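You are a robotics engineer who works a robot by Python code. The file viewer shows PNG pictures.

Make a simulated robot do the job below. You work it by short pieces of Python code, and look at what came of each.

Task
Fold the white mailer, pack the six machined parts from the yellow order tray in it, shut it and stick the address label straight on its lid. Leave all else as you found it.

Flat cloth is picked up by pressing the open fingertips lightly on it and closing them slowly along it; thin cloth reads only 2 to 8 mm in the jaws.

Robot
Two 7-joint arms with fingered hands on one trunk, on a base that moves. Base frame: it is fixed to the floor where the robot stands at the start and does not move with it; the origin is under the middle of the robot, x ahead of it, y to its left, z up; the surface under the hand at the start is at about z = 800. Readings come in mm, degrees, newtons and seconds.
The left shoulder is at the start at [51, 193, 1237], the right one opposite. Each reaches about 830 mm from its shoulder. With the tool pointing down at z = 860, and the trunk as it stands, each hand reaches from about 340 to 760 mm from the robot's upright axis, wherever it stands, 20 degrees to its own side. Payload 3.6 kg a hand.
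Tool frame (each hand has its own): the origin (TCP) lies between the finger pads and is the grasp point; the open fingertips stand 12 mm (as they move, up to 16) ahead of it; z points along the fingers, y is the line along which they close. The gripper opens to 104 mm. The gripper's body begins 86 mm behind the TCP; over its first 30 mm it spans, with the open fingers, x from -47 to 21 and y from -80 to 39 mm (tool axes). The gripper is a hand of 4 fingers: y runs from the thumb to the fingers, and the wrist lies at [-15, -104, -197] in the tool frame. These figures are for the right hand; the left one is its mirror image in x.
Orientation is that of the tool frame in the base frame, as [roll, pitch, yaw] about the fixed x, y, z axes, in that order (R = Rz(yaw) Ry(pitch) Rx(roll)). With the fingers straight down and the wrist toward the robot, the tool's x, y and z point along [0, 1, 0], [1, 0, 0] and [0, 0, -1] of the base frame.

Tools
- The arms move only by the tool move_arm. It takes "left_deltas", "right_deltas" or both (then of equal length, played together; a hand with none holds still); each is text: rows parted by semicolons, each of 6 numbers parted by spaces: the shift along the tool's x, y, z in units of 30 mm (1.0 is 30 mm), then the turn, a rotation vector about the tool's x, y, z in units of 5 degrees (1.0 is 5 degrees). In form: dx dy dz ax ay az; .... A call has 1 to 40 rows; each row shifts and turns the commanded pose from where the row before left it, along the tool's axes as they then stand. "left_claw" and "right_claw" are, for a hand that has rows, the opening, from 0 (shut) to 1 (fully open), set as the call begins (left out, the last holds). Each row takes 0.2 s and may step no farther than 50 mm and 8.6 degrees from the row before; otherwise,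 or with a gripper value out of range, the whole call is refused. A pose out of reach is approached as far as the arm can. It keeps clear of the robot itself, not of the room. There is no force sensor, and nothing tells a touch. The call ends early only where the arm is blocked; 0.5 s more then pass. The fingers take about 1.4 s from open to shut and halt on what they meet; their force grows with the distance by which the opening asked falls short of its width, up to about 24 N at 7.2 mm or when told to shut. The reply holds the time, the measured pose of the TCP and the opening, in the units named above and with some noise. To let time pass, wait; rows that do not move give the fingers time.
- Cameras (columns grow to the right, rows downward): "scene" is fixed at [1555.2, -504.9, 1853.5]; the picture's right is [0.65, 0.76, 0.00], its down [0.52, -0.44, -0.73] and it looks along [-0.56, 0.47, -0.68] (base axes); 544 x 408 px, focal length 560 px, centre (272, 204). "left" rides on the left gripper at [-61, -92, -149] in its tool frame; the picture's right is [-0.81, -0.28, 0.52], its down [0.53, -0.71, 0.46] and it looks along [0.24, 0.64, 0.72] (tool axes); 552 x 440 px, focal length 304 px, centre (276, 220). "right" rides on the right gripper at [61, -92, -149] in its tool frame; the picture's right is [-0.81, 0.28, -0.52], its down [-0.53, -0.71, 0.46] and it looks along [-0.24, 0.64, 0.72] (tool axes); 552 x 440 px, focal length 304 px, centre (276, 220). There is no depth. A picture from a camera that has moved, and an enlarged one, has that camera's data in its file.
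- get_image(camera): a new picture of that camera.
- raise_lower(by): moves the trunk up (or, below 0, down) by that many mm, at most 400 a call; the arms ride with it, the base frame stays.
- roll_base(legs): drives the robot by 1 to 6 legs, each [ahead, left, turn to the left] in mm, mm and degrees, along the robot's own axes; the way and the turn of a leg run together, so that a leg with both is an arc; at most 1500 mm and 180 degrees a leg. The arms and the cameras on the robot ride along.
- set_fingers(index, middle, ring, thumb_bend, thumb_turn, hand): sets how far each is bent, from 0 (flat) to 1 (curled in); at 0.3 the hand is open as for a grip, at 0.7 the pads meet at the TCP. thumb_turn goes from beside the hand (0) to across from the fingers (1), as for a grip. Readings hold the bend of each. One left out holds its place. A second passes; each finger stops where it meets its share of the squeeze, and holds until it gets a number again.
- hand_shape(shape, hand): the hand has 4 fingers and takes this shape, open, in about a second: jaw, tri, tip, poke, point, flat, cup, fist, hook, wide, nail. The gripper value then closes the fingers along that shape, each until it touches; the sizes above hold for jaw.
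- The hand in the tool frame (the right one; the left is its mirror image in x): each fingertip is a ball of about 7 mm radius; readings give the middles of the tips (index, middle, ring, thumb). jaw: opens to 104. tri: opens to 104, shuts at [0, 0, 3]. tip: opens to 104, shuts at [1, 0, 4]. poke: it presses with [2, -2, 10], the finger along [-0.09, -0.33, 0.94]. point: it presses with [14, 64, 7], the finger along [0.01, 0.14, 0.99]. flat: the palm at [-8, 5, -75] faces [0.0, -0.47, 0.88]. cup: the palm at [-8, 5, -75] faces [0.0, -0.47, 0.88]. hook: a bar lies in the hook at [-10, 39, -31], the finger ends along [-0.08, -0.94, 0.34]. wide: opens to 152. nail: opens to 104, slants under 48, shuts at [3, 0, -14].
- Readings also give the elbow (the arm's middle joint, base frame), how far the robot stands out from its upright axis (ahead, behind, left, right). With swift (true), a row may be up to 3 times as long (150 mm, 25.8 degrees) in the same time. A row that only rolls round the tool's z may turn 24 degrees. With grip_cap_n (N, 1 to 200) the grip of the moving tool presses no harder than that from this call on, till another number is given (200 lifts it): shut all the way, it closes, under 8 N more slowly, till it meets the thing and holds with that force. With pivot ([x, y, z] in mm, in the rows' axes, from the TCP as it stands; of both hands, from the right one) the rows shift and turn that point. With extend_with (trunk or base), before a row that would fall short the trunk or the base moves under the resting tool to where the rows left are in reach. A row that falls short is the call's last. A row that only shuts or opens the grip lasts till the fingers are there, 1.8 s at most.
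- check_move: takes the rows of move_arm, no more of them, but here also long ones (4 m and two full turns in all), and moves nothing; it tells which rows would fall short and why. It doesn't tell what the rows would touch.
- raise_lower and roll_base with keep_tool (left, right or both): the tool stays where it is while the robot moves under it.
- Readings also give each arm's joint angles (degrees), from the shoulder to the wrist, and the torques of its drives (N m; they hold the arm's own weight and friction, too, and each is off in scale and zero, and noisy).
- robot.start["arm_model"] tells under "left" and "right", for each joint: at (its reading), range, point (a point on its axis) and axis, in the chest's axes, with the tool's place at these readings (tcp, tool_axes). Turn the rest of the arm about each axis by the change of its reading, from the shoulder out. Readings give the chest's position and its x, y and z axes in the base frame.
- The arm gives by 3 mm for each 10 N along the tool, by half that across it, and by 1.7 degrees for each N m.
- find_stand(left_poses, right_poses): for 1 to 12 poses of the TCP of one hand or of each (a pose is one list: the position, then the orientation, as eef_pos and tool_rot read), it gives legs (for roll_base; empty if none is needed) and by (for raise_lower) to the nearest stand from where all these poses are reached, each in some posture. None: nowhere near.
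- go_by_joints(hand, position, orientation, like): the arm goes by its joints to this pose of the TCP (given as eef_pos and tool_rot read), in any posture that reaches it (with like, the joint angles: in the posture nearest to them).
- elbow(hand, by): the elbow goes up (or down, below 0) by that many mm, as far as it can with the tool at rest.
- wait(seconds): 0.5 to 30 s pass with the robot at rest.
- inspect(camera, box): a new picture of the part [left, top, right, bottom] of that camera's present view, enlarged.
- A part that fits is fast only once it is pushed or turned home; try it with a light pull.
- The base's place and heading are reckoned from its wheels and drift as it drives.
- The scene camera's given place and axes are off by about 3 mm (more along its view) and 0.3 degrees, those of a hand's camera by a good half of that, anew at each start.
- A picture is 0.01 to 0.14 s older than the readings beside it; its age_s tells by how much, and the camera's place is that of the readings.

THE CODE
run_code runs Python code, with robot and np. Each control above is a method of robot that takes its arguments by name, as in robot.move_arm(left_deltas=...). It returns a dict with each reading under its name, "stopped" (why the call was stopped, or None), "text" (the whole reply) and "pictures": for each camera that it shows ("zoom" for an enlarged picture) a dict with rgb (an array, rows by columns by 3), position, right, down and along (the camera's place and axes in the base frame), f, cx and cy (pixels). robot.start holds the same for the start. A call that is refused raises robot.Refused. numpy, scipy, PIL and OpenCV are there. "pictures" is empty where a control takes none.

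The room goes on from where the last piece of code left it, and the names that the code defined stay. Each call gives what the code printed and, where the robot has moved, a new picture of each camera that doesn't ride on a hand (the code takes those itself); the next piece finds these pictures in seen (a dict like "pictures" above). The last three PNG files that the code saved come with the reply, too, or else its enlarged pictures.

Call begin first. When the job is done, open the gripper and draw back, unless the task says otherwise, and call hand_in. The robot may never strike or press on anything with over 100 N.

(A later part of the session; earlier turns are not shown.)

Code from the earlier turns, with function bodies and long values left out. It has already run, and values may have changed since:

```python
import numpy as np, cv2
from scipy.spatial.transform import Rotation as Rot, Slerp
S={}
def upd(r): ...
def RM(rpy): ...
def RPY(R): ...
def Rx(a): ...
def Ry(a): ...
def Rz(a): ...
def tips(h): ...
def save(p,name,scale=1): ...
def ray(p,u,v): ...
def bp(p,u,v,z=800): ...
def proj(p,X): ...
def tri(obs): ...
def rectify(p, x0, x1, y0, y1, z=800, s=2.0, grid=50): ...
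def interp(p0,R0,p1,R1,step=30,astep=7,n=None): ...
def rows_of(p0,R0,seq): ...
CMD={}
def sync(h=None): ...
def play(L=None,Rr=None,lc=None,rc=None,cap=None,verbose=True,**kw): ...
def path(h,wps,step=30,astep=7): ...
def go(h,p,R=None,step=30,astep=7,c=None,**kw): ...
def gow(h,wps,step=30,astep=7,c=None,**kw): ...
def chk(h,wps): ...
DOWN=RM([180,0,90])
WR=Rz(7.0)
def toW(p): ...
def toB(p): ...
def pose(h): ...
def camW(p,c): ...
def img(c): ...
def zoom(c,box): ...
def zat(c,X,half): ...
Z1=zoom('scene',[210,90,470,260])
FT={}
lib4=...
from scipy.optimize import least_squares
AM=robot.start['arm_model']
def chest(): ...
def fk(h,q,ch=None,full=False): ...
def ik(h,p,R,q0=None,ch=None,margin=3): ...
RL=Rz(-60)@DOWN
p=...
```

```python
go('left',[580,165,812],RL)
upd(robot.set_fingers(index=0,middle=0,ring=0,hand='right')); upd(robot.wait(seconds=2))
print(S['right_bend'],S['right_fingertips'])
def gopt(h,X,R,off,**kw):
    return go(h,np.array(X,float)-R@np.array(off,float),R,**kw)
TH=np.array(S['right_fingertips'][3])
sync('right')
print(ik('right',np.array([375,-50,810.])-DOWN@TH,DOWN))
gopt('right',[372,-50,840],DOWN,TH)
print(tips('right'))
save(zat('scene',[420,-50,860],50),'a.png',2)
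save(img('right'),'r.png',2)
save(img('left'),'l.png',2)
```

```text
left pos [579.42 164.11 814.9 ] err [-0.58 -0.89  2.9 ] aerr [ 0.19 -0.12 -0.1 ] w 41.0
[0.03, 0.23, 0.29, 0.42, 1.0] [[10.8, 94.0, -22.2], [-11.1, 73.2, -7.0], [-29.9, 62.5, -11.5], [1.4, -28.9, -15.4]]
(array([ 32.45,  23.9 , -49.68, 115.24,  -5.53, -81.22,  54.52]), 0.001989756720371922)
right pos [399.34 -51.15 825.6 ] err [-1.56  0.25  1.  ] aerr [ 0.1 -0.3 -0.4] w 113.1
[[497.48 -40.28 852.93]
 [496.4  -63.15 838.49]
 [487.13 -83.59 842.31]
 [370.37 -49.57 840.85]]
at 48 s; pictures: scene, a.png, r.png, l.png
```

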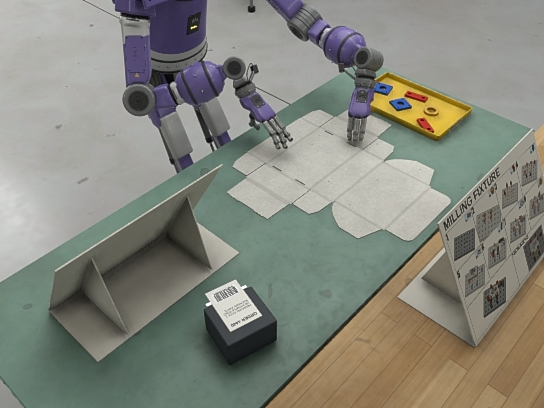

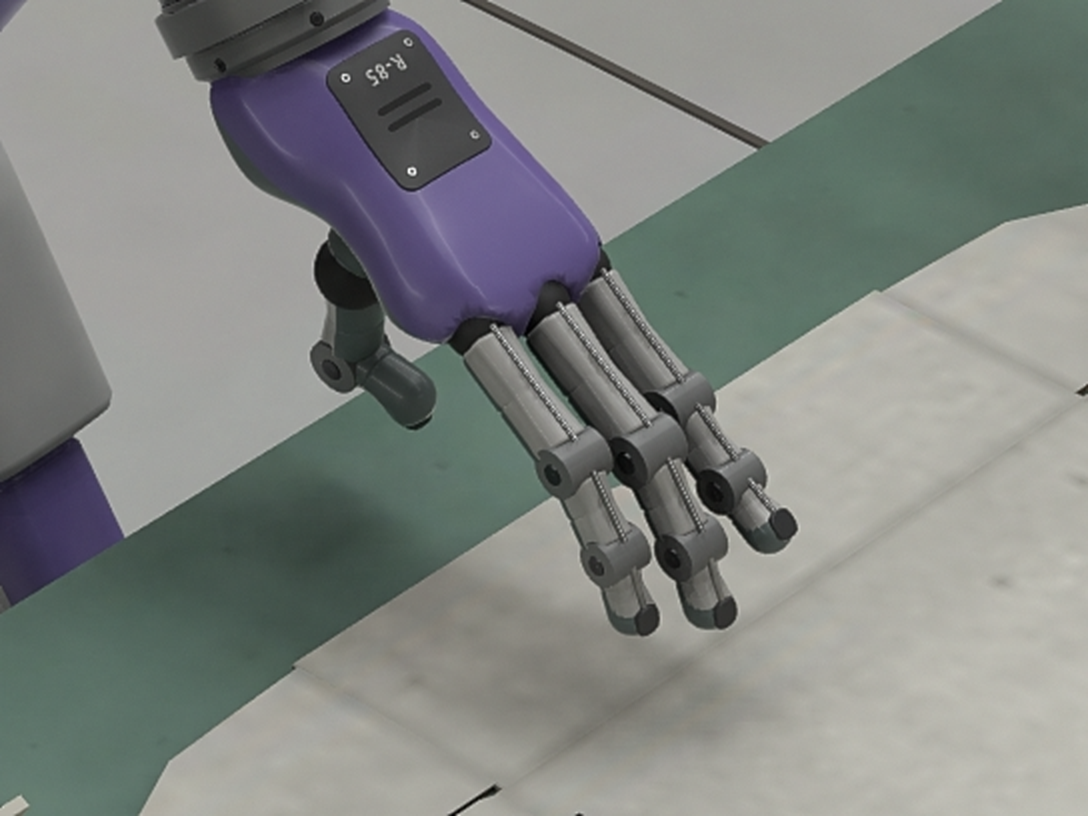

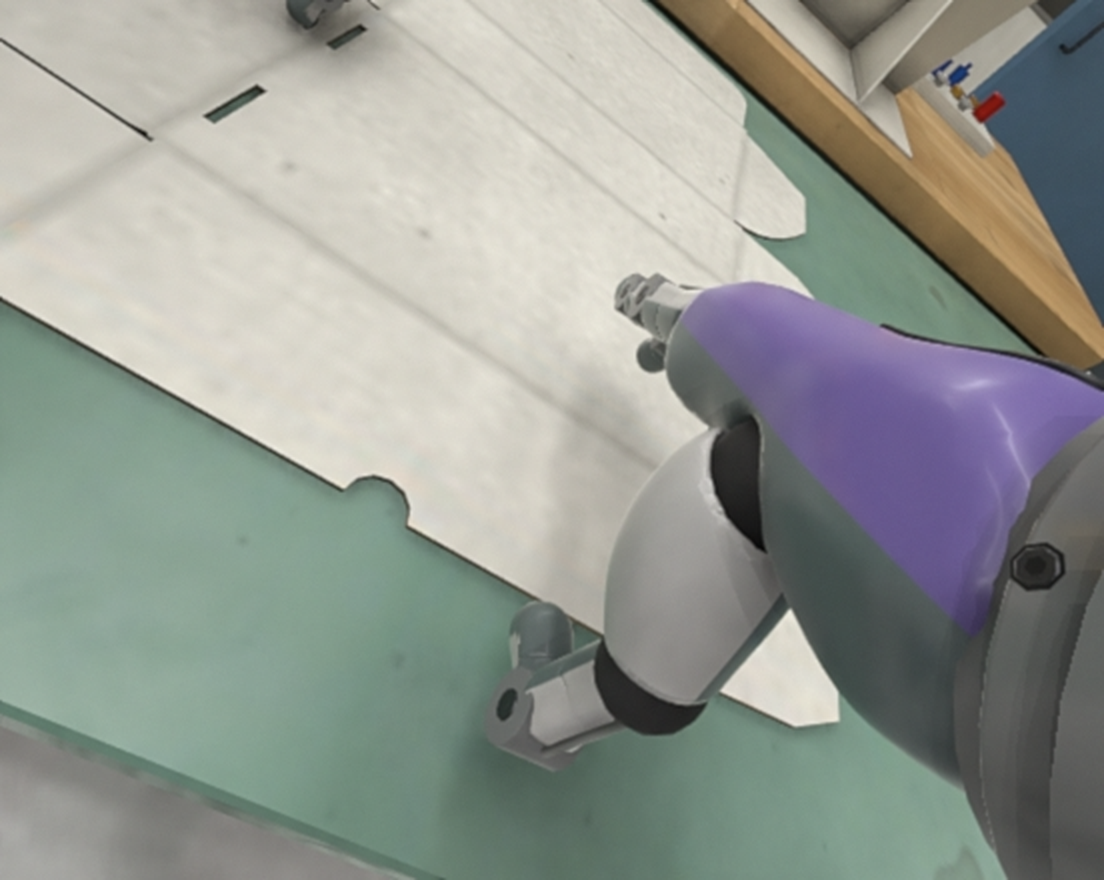

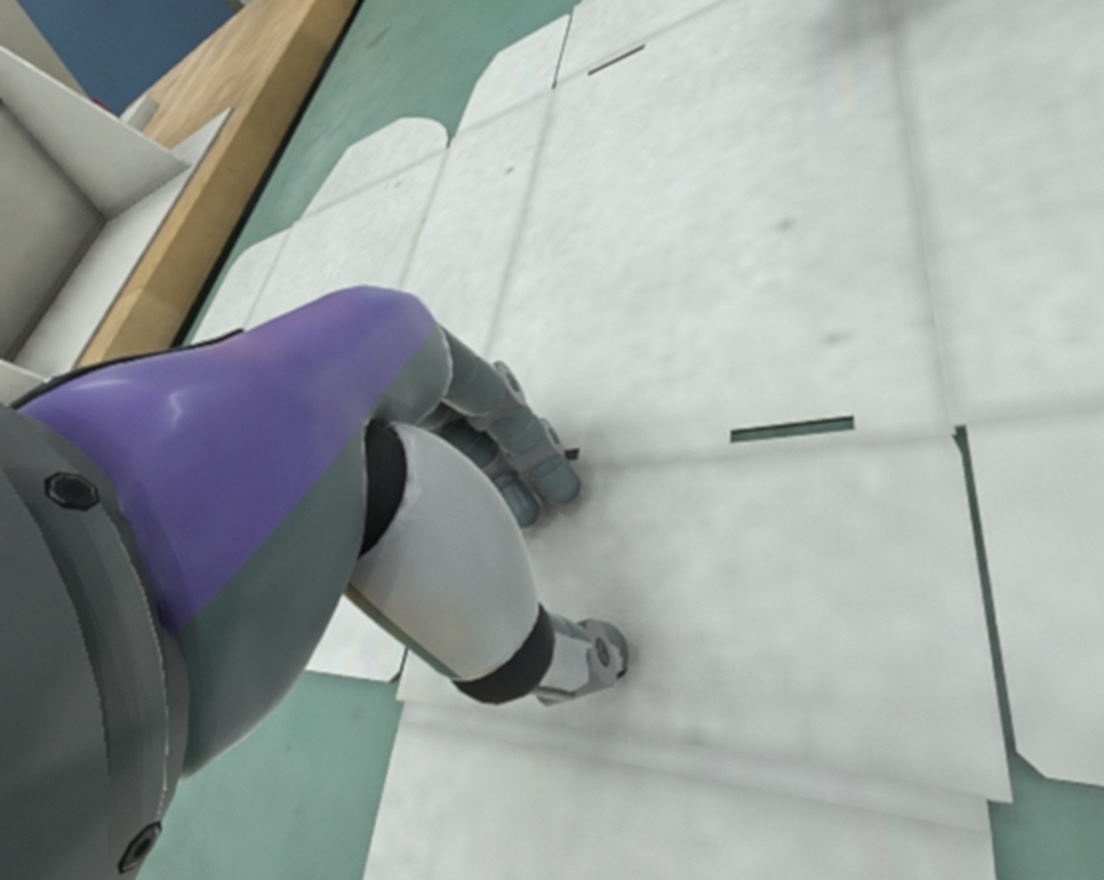

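```python
upd(robot.wait(seconds=1.5)); print(S['right_bend'],S['right_fingertips'])
TH=np.array(S['right_fingertips'][3])
RT=Ry(-5)@DOWN
gopt('right',[372,-50,820],RT,TH); print(tips('right'))
sync('right')
for z in np.arange(815,800,-1.0):
    gopt('right',[372,-50,z],RT,TH,verbose=False)
    p,R=pose('right'); print(z,p-CMD['right'][0],tips('right')[:,2],S['right_joint torques'],S['right_fingertips'][3])
    if tips('right')[3,2]-z>1.6: break
save(zat('scene',[400,-50,820],45),'a.png',2)
```

```text
[0.0, 0.0, 0.0, 0.4, 1.0] [[12.3, 98.9, -26.4], [-11.6, 105.9, -19.9], [-31.8, 99.7, -25.1], [1.4, -28.9, -15.4]]
right pos [402.04 -49.67 807.3 ] err [-0.09  1.73  0.12] aerr [ 0.1 -0.1 -0.4] w 113.4
[[498.29 -38.1  842.41]
 [505.67 -62.04 836.51]
 [498.89 -82.2  841.11]
 [371.9  -48.08 820.07]]
815.0 [-1.67 -0.49  0.62] [837.74 831.83 835.18 815.63] [5.96, 0.81, 2.6, 4.23, -0.56, 0.64, 0.09] [1.4, -28.9, -15.4]
814.0 [-2.38 -0.5   1.02] [837.64 831.78 835.07 814.87] [5.85, 0.75, 2.68, 3.97, -0.51, 0.66, 0.12] [1.4, -28.9, -15.4]
813.0 [-1.92 -0.06  1.32] [836.65 830.67 833.93 814.28] [5.77, 0.65, 2.69, 4.15, -0.62, 0.53, 0.11] [1.4, -28.9, -15.4]
812.0 [-2.48  0.31  0.72] [835.2  829.28 832.55 812.62] [5.89, 1.25, 3.09, 4.34, -0.65, 0.61, 0.09] [1.4, -28.9, -15.4]
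811.0 [-2.01  0.05  0.62] [834.08 828.2  831.51 811.52] [6.39, 0.26, 2.87, 4.21, -0.6, 0.57, 0.07] [1.4, -28.9, -15.4]
810.0 [-2.37 -0.41  0.52] [832.98 827.1  830.41 810.42] [5.69, 1.2, 2.92, 4.12, -0.61, 0.58, 0.06] [1.4, -28.9, -15.4]
809.0 [-2.46 -1.2  -0.68] [830.78 824.9  828.21 808.22] [6.44, 0.08, 2.76, 4.28, -0.64, 0.55, 0.09] [1.4, -28.9, -15.4]
808.0 [-1.46  1.2   0.42] [831.07 825.16 828.42 808.27] [5.4, 1.71, 2.83, 3.83, -0.44, 0.39, 0.08] [1.4, -28.9, -15.4]
807.0 [-1.79  1.03  1.32] [830.61 824.71 828.04 808.27] [5.63, 0.73, 2.49, 3.72, -0.43, 0.22, 0.04] [1.4, -28.9, -15.4]
806.0 [-1.6   0.91  2.22] [830.36 824.41 827.72 808.23] [5.25, 1.76, 2.84, 2.92, -0.42, 0.01, -0.05] [1.4, -28.9, -15.4]
at 56 s; pictures: scene, a.png
```

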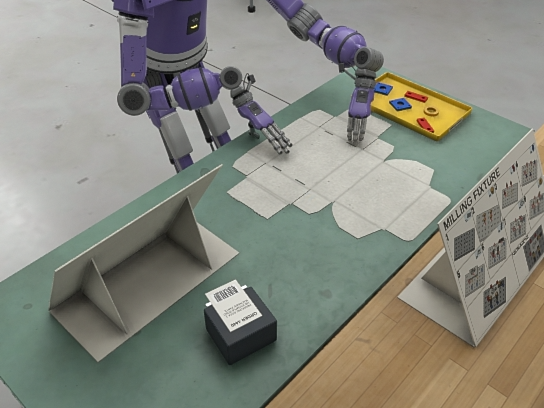

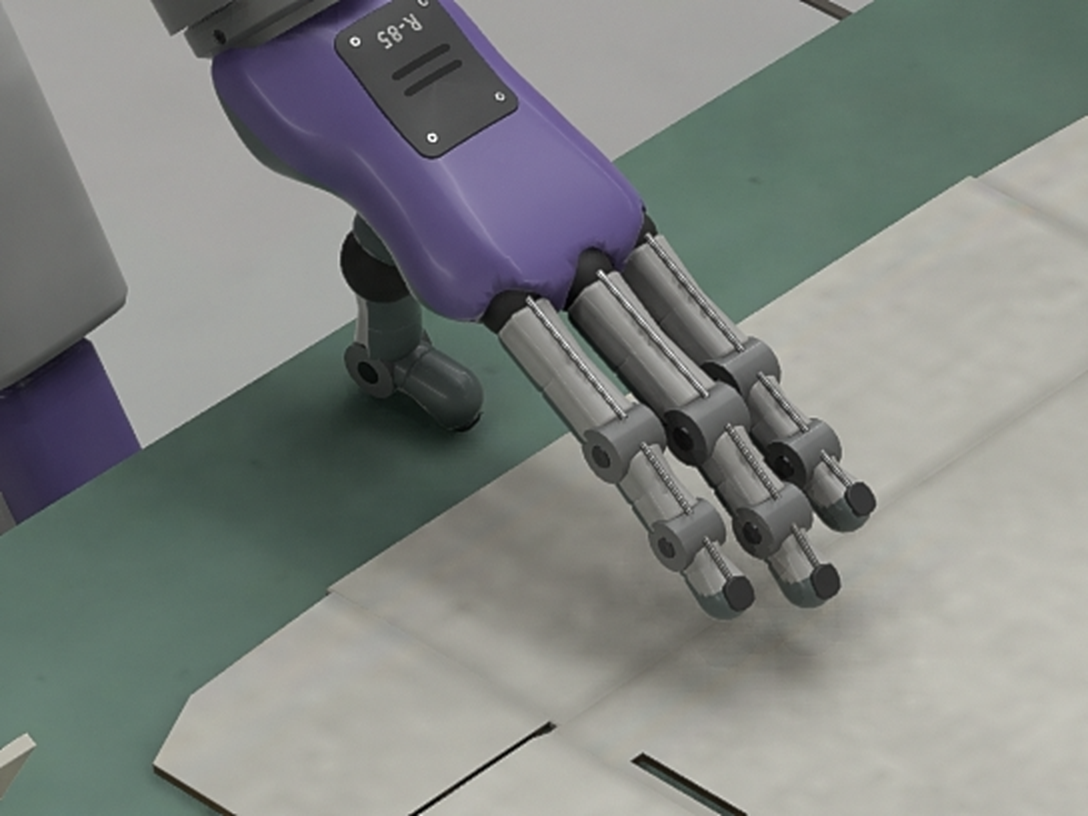

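```python
gopt('right',[372,-50,807.3],RT,TH,verbose=False)
gopt('right',[384,-50,807.3],RT,TH,step=5,verbose=False)
for x in np.arange(386,396,2.0):
    gopt('right',[x,-50,807.3],RT,TH,verbose=False)
    print(x,tips('right')[3],S['right_joint torques'],S['right_fingertips'][3],pose('left')[0])
save(zat('scene',[400,-50,815],45),'a.png',2)
save(zat('right',tips('right')[3],70),'b.png',2)
```

```text
386.0 [384.88 -50.72 809.82] [6.78, 0.04, 2.94, 4.3, -0.54, 0.53, 0.07] [1.4, -28.9, -15.4] [580.94 164.22 815.1 ]
388.0 [386.34 -50.3  809.62] [6.48, -0.04, 3.02, 4.12, -0.54, 0.57, 0.05] [1.4, -28.9, -15.4] [581.17 163.59 814.7 ]
390.0 [388.72 -49.76 809.92] [6.6, 0.42, 2.89, 4.23, -0.69, 0.53, 0.1] [1.4, -28.9, -15.4] [581.08 163.7  815.1 ]
392.0 [390.46 -51.99 808.02] [6.52, 0.23, 2.8, 4.51, -0.63, 0.55, 0.05] [1.4, -28.9, -15.4] [580.93 164.13 815.  ]
394.0 [391.76 -51.24 808.82] [7.1, -0.01, 3.28, 4.21, -0.54, 0.44, 0.04] [1.4, -28.9, -15.4] [580.35 165.91 814.7 ]
at 61 s; pictures: scene, a.png, b.png
```

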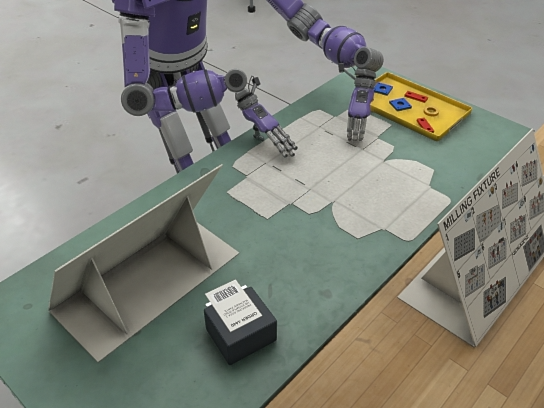

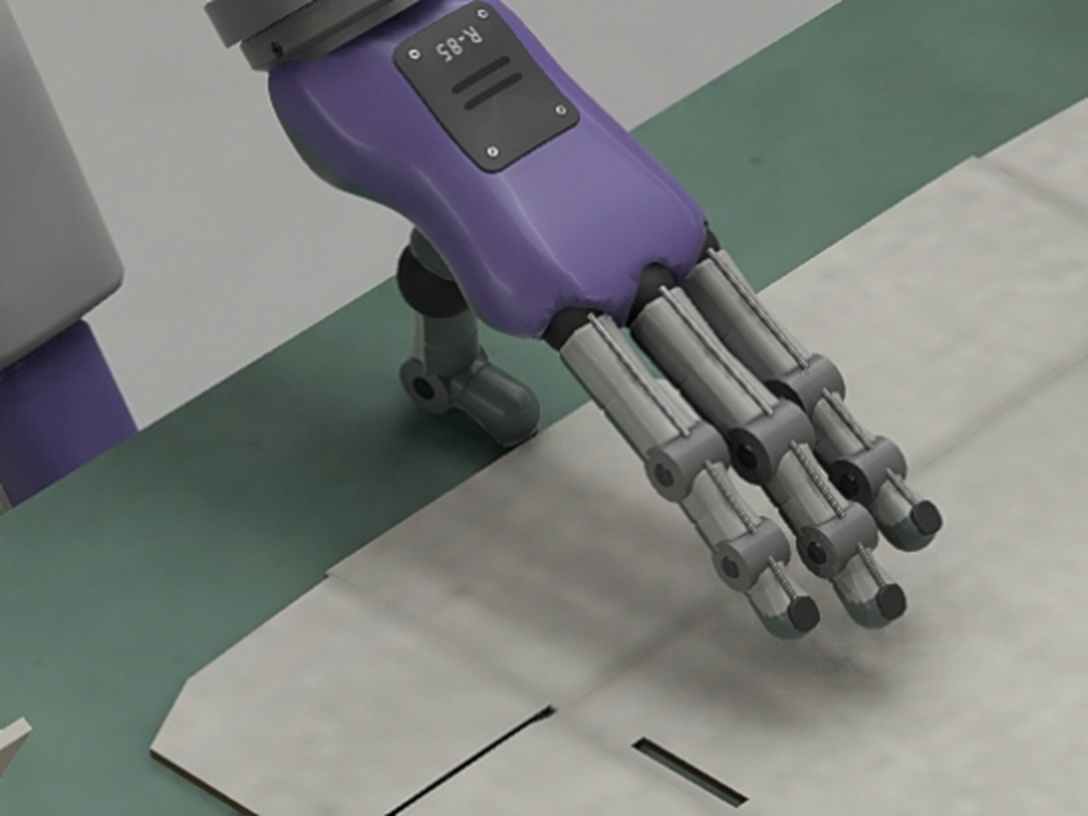

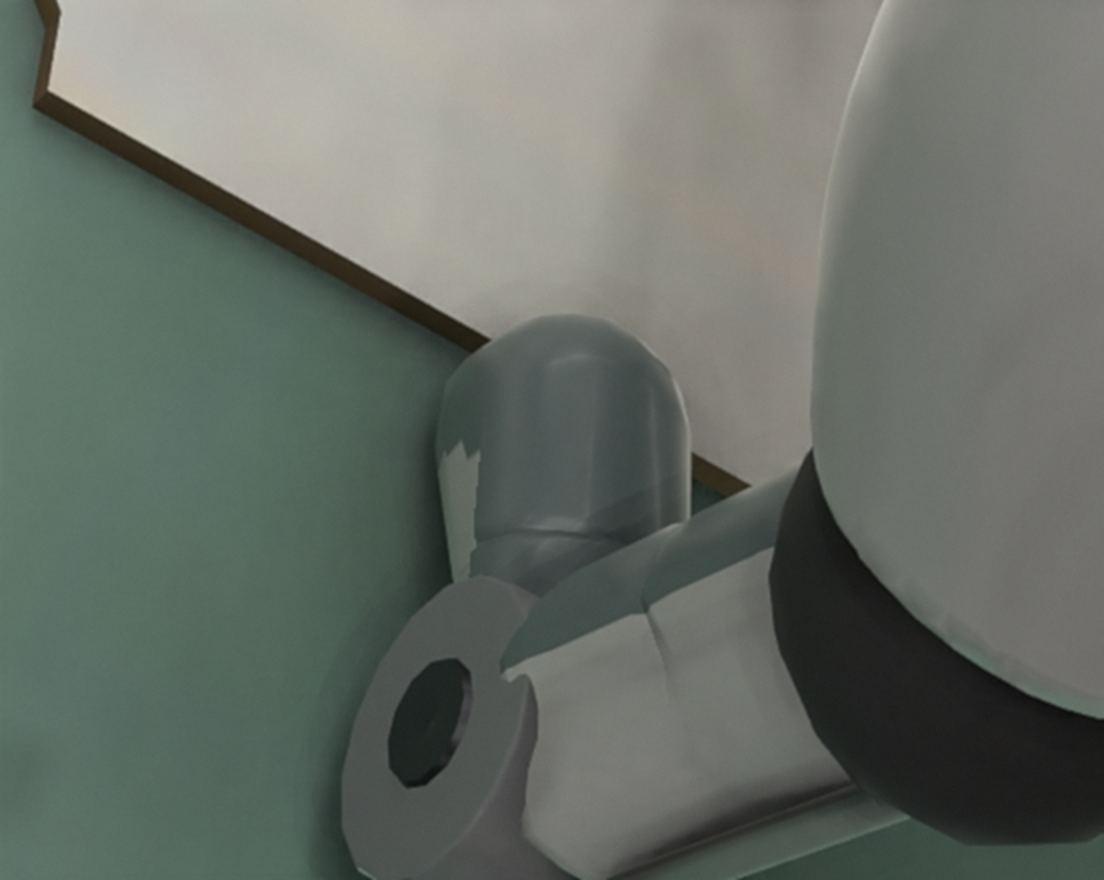

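```python
for x in (394,396,398,400):
    gopt('right',[x,-50,806.3],RT,TH,verbose=False)
    print(x,tips('right')[3],S['right_joint torques'],S['right_fingertips'][3],pose('left')[0])
save(zat('scene',[400,-50,815],45),'a.png',2)
for x,z in ((400.3,810),(400.8,814),(401.5,818)):
    gopt('right',[x,-50,z],RT,TH,verbose=False)
    print(x,tips('right')[3],S['right_joint torques'],S['right_fingertips'][3],pose('left')[0])
save(zat('scene',[400,-50,815],45),'b.png',2)
save(zat('right',tips('right')[3],70),'c.png',2)
```

```text
394 [392.89 -50.29 807.72] [6.45, 0.17, 2.61, 3.22, -0.43, 0.49, 0.08] [1.4, -28.9, -15.4] [580.56 164.37 815.2 ]
396 [390.46 -51.   808.16] [6.7, 1.66, 3.0, 3.52, -0.8, 0.55, 0.07] [1.1, -31.3, -15.6] [580.05 162.72 814.7 ]
398 [392.81 -49.25 807.58] [7.01, 0.96, 3.16, 2.88, -0.7, 0.47, 0.04] [1.7, -31.1, -15.6] [580.03 162.52 814.8 ]
400 [394.89 -49.56 808.88] [6.83, 1.61, 3.49, 2.82, -0.68, 0.63, 0.04] [1.7, -31.1, -15.6] [580.13 162.51 814.6 ]
400.3 [398.16 -52.94 808.83] [7.95, 0.99, 3.59, 4.75, -0.7, 0.81, 0.05] [1.2, -29.9, -14.1] [580.45 162.67 814.6 ]
400.8 [399.69 -52.69 814.28] [6.67, 0.64, 2.85, 4.47, -0.63, 0.44, 0.1] [0.6, -28.8, -14.7] [580.39 162.98 815.  ]
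401.5 [399.99 -52.22 818.08] [7.18, -0.26, 3.21, 4.24, -0.6, 0.51, 0.12] [0.6, -28.8, -14.7] [580.66 165.97 815.2 ]
at 65 s; pictures: scene, a.png, b.png, c.png
```

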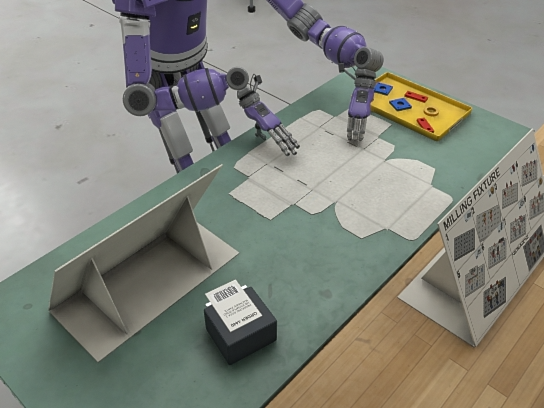

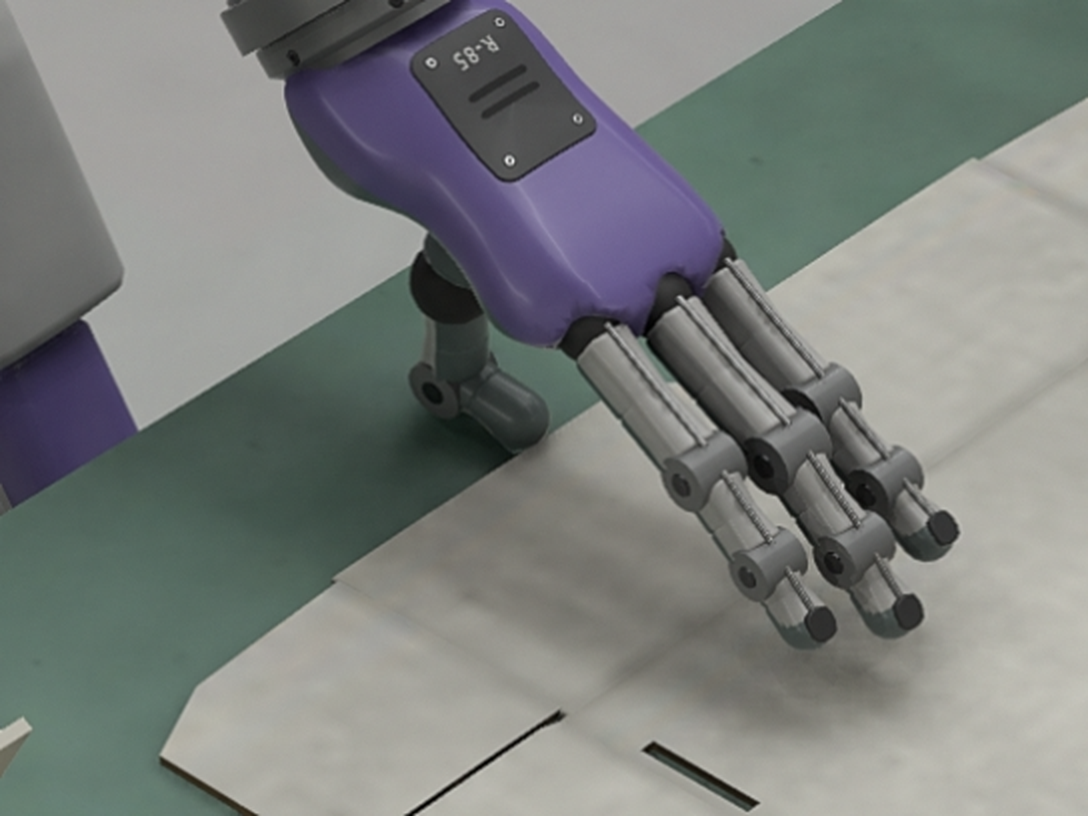

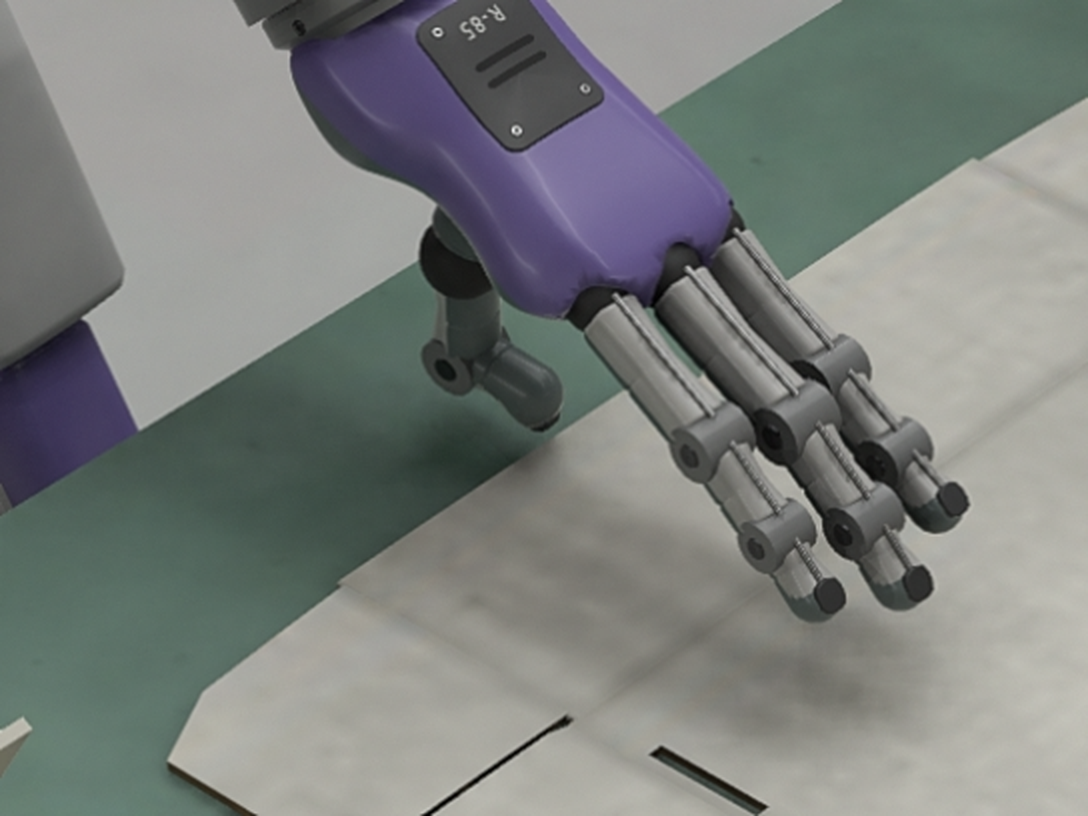

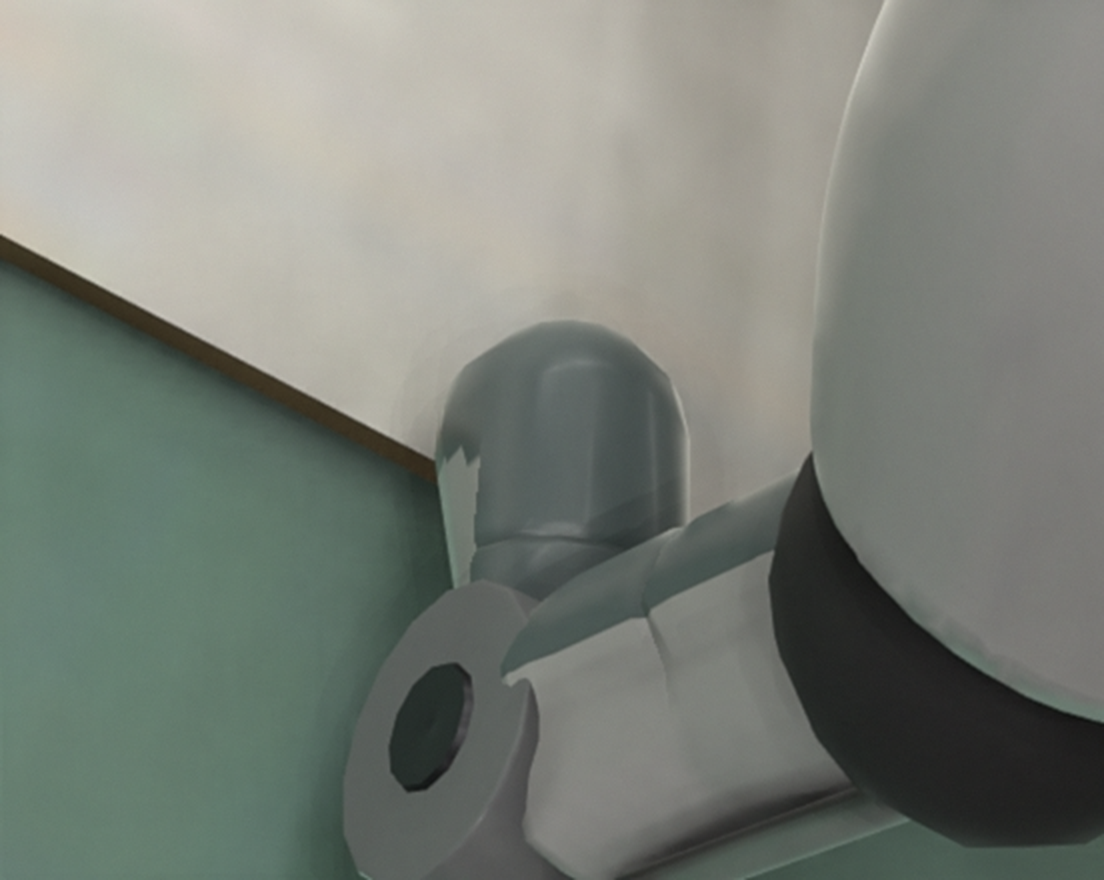

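```python
gopt('right',[375,-30,825],RT,TH,step=15,verbose=False)
go('left',[580,165,835],RL,step=10,verbose=False)
RL=Rz(-55)@Ry(-0.5)@DOWN
go('left',[575,95,835],RL,c=1.0); upd(robot.wait(seconds=1))
sync('left')
go('left',[575,95,816],RL,step=8)
go('left',[575,95,809.5],RL,step=2); print(tips('left'),S['left_joint torques'])
sync('right')
gopt('right',[385,-30,812],RT,TH,step=8,verbose=False)
gopt('right',[387,-30,806],RT,TH,step=3,verbose=False)
for x in (393,397,400,403,406):
    gopt('right',[x,-30,806],RT,TH,step=2,verbose=False)
    print(x,tips('right')[3],S['right_joint torques'],S['right_fingertips'][3],pose('left')[0])
save(zat('scene',[400,-30,815],45),'a.png',2)
save(zat('right',tips('right')[3],70),'c.png',2)
```

```text
left pos [574.2   94.53 835.7 ] err [-0.8  -0.47  0.7 ] aerr [ 0.09 -0.3  -0.  ] w 99.2
left pos [575.26  94.1  816.7 ] err [ 0.26 -0.9   0.7 ] aerr [-0.34  0.13  0.  ] w 99.0
left pos [576.97  93.28 813.9 ] err [ 1.97 -1.72  4.4 ] aerr [-0.77 -0.3   0.  ] w 98.3
[[605.88  41.69 812.76]
 [618.89  52.23 811.27]
 [633.9   60.97 813.44]
 [541.97 142.2  810.74]] [12.6, 0.97, 1.92, 3.7, -0.11, 0.3, -0.09]
393 [388.83 -30.96 807.45] [5.4, 1.67, 2.39, 1.6, -0.53, 0.4, 0.09] [0.1, -30.5, -14.9] [576.88  93.39 813.7 ]
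397 [392.57 -31.52 808.6 ] [5.28, 1.17, 2.31, 2.21, -0.6, 0.47, 0.12] [0.1, -30.5, -14.9] [577.22  92.85 814.  ]
400 [395.51 -31.67 807.8 ] [6.32, 0.95, 2.77, 1.8, -0.61, 0.42, 0.06] [-0.3, -30.4, -15.0] [577.33  92.93 814.  ]
403 [398.71 -31.25 807.76] [6.86, 0.69, 3.28, 1.66, -0.83, 0.84, 0.11] [-0.3, -30.4, -15.0] [577.43  92.92 814.1 ]
406 [401.35 -31.88 808.46] [7.37, 0.27, 3.41, 1.48, -0.9, 1.01, 0.13] [-0.3, -30.4, -15.0] [577.55  93.91 813.2 ]
at 79 s; pictures: scene, a.png, c.png
```

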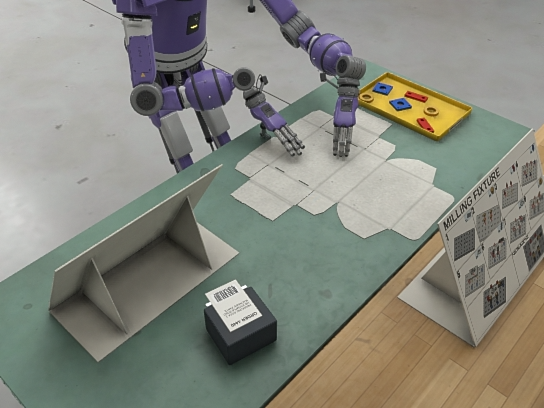

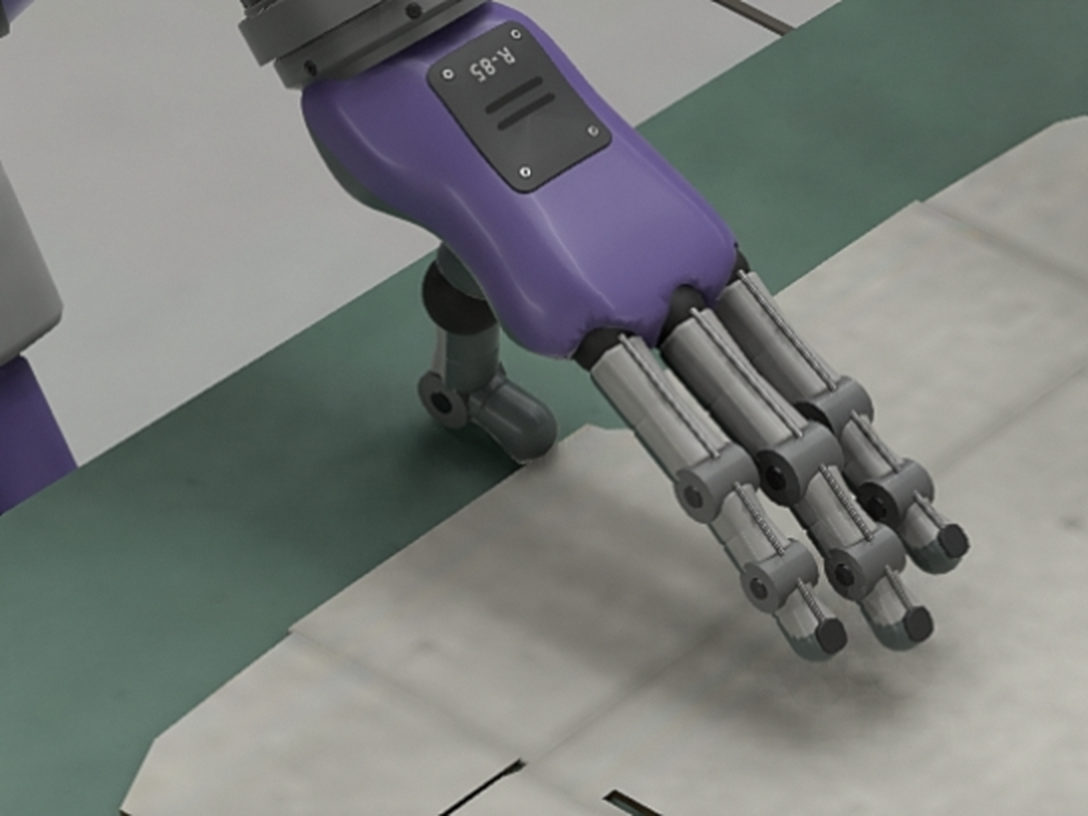

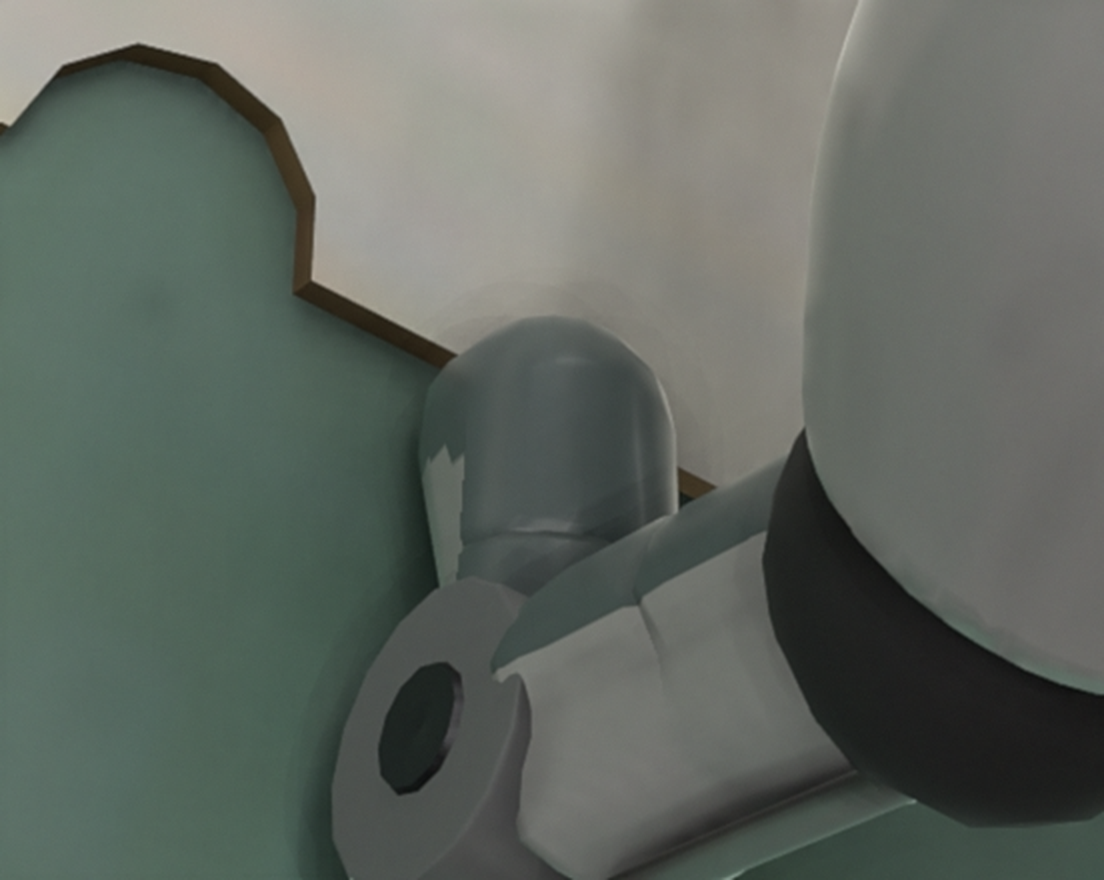

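```python
seq=[(np.array([x,-30,z])-RT@TH,RT) for x,z in ((408,808),(409.5,812),(411,817),(413,823))]
play(Rr=seq)
print(tips('right')[3],S['right_joint torques'],S['right_fingertips'][3],pose('left')[0])
save(zat('scene',[410,-30,815],45),'a.png',2)
save(zat('right',tips('right')[3],70),'c.png',2)
```

```text
right pos [443.53 -31.79 808.  ] err [ 0.4  -0.39 -2.18] aerr [-0.1 -0.1 -0.4] w 113.8
[413.33 -30.96 820.26] [7.54, -0.3, 3.05, 3.78, -0.49, 0.63, 0.15] [0.6, -29.0, -14.9] [578.13  94.55 812.3 ]
at 84 s; pictures: scene, a.png, c.png
```

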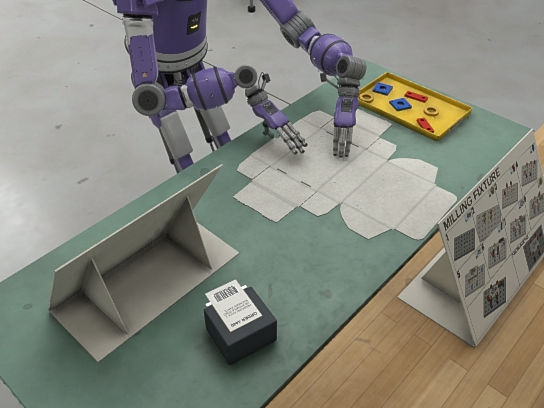

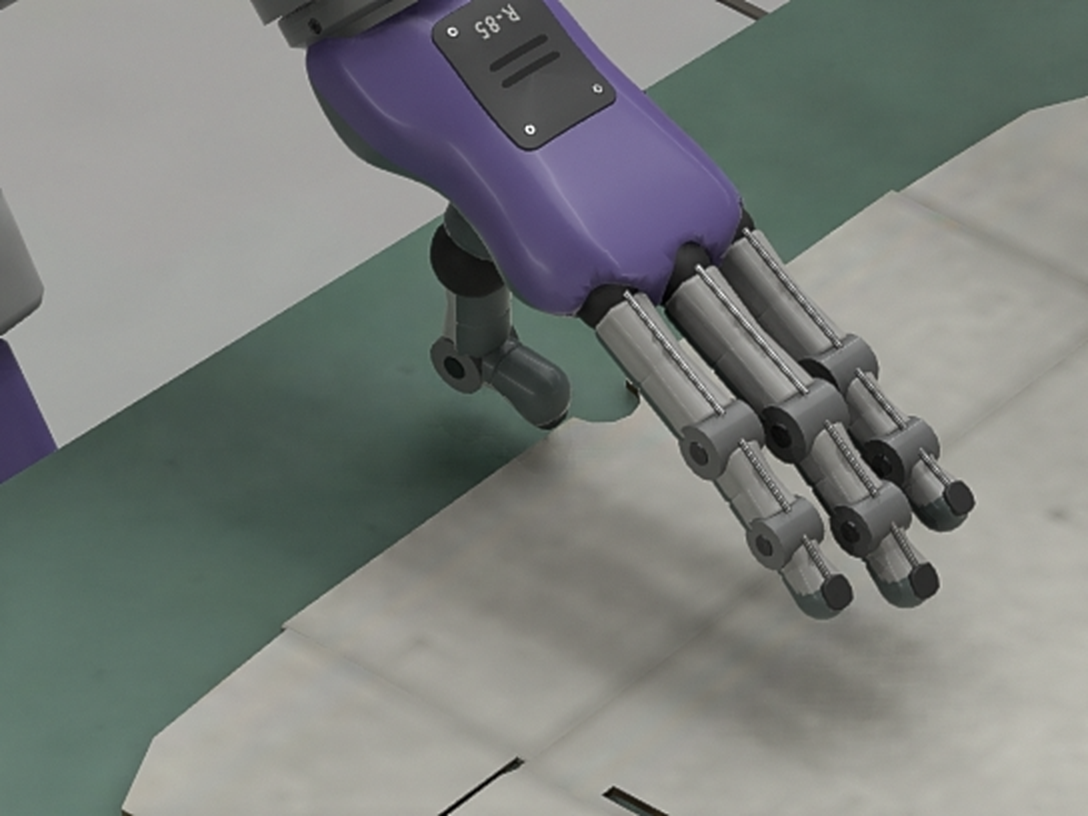

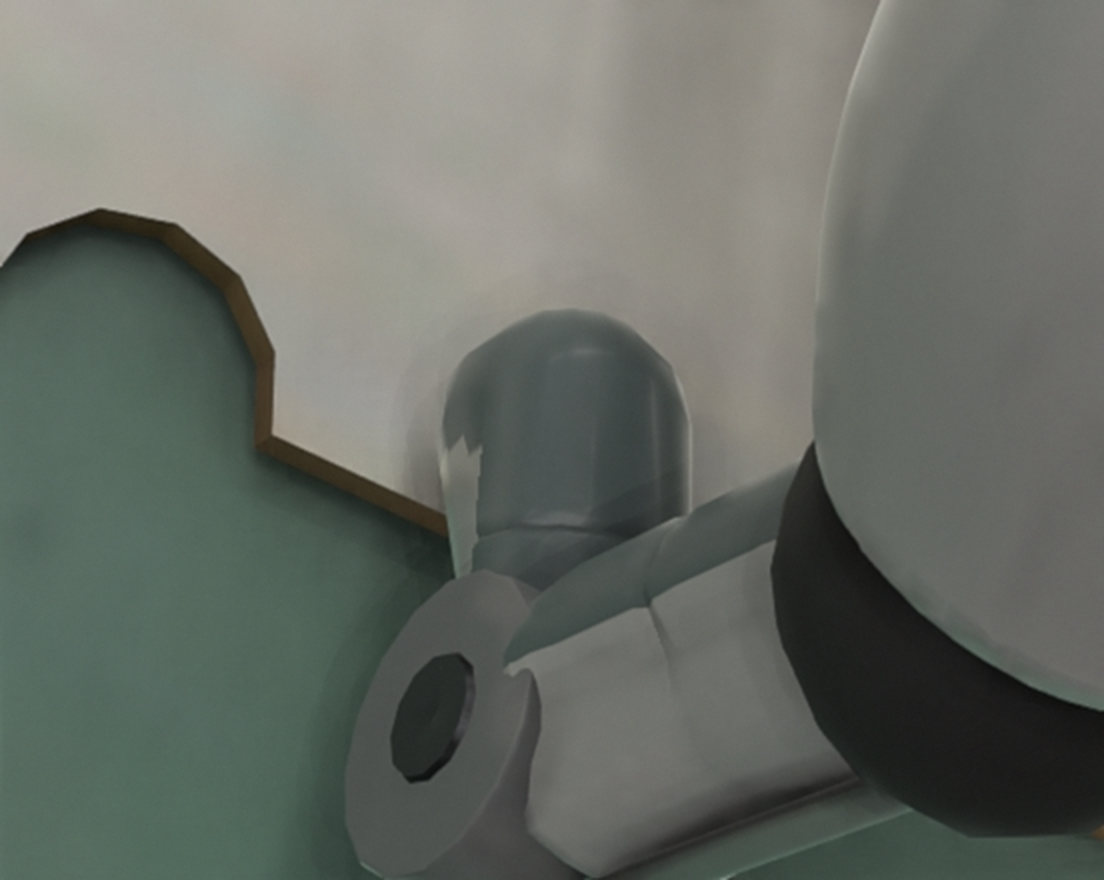

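```python
print(tips('left'),S['left_bend'],S['left_joint torques'],S['left_fingertips'])
gopt('right',[400,-30,850],RT,TH,step=15,verbose=False)
go('left',[575,95,850],RL,step=12)
rectify(Z1,380,700,-310,-10,z=802,s=3,grid=20).save('a.png')
rectify(Z1,680,980,-310,-10,z=802,s=3,grid=20).save('b.png')
Z=zoom('scene',[210,90,470,260]); rectify(Z,300,1020,-350,400,z=802,s=1.4).save('c.png')
```

```text
[[607.05  42.96 811.24]
 [621.9   50.87 809.69]
 [635.06  62.23 812.04]
 [546.35 139.6  808.85]] [0.3, 0.29, 0.3, 0.38, 0.97] [11.24, 1.08, 1.75, 3.63, 0.07, -0.26, -0.08] [[-5.9, 58.8, 2.5], [10.8, 60.8, 4.1], [28.1, 59.1, 1.7], [-0.2, -55.2, 2.1]]
left pos [576.2   95.19 851.  ] err [1.2  0.19 1.  ] aerr [-0.03  0.22  0.1 ] w 102.6
at 88 s; pictures: scene, a.png, b.png, c.png
```

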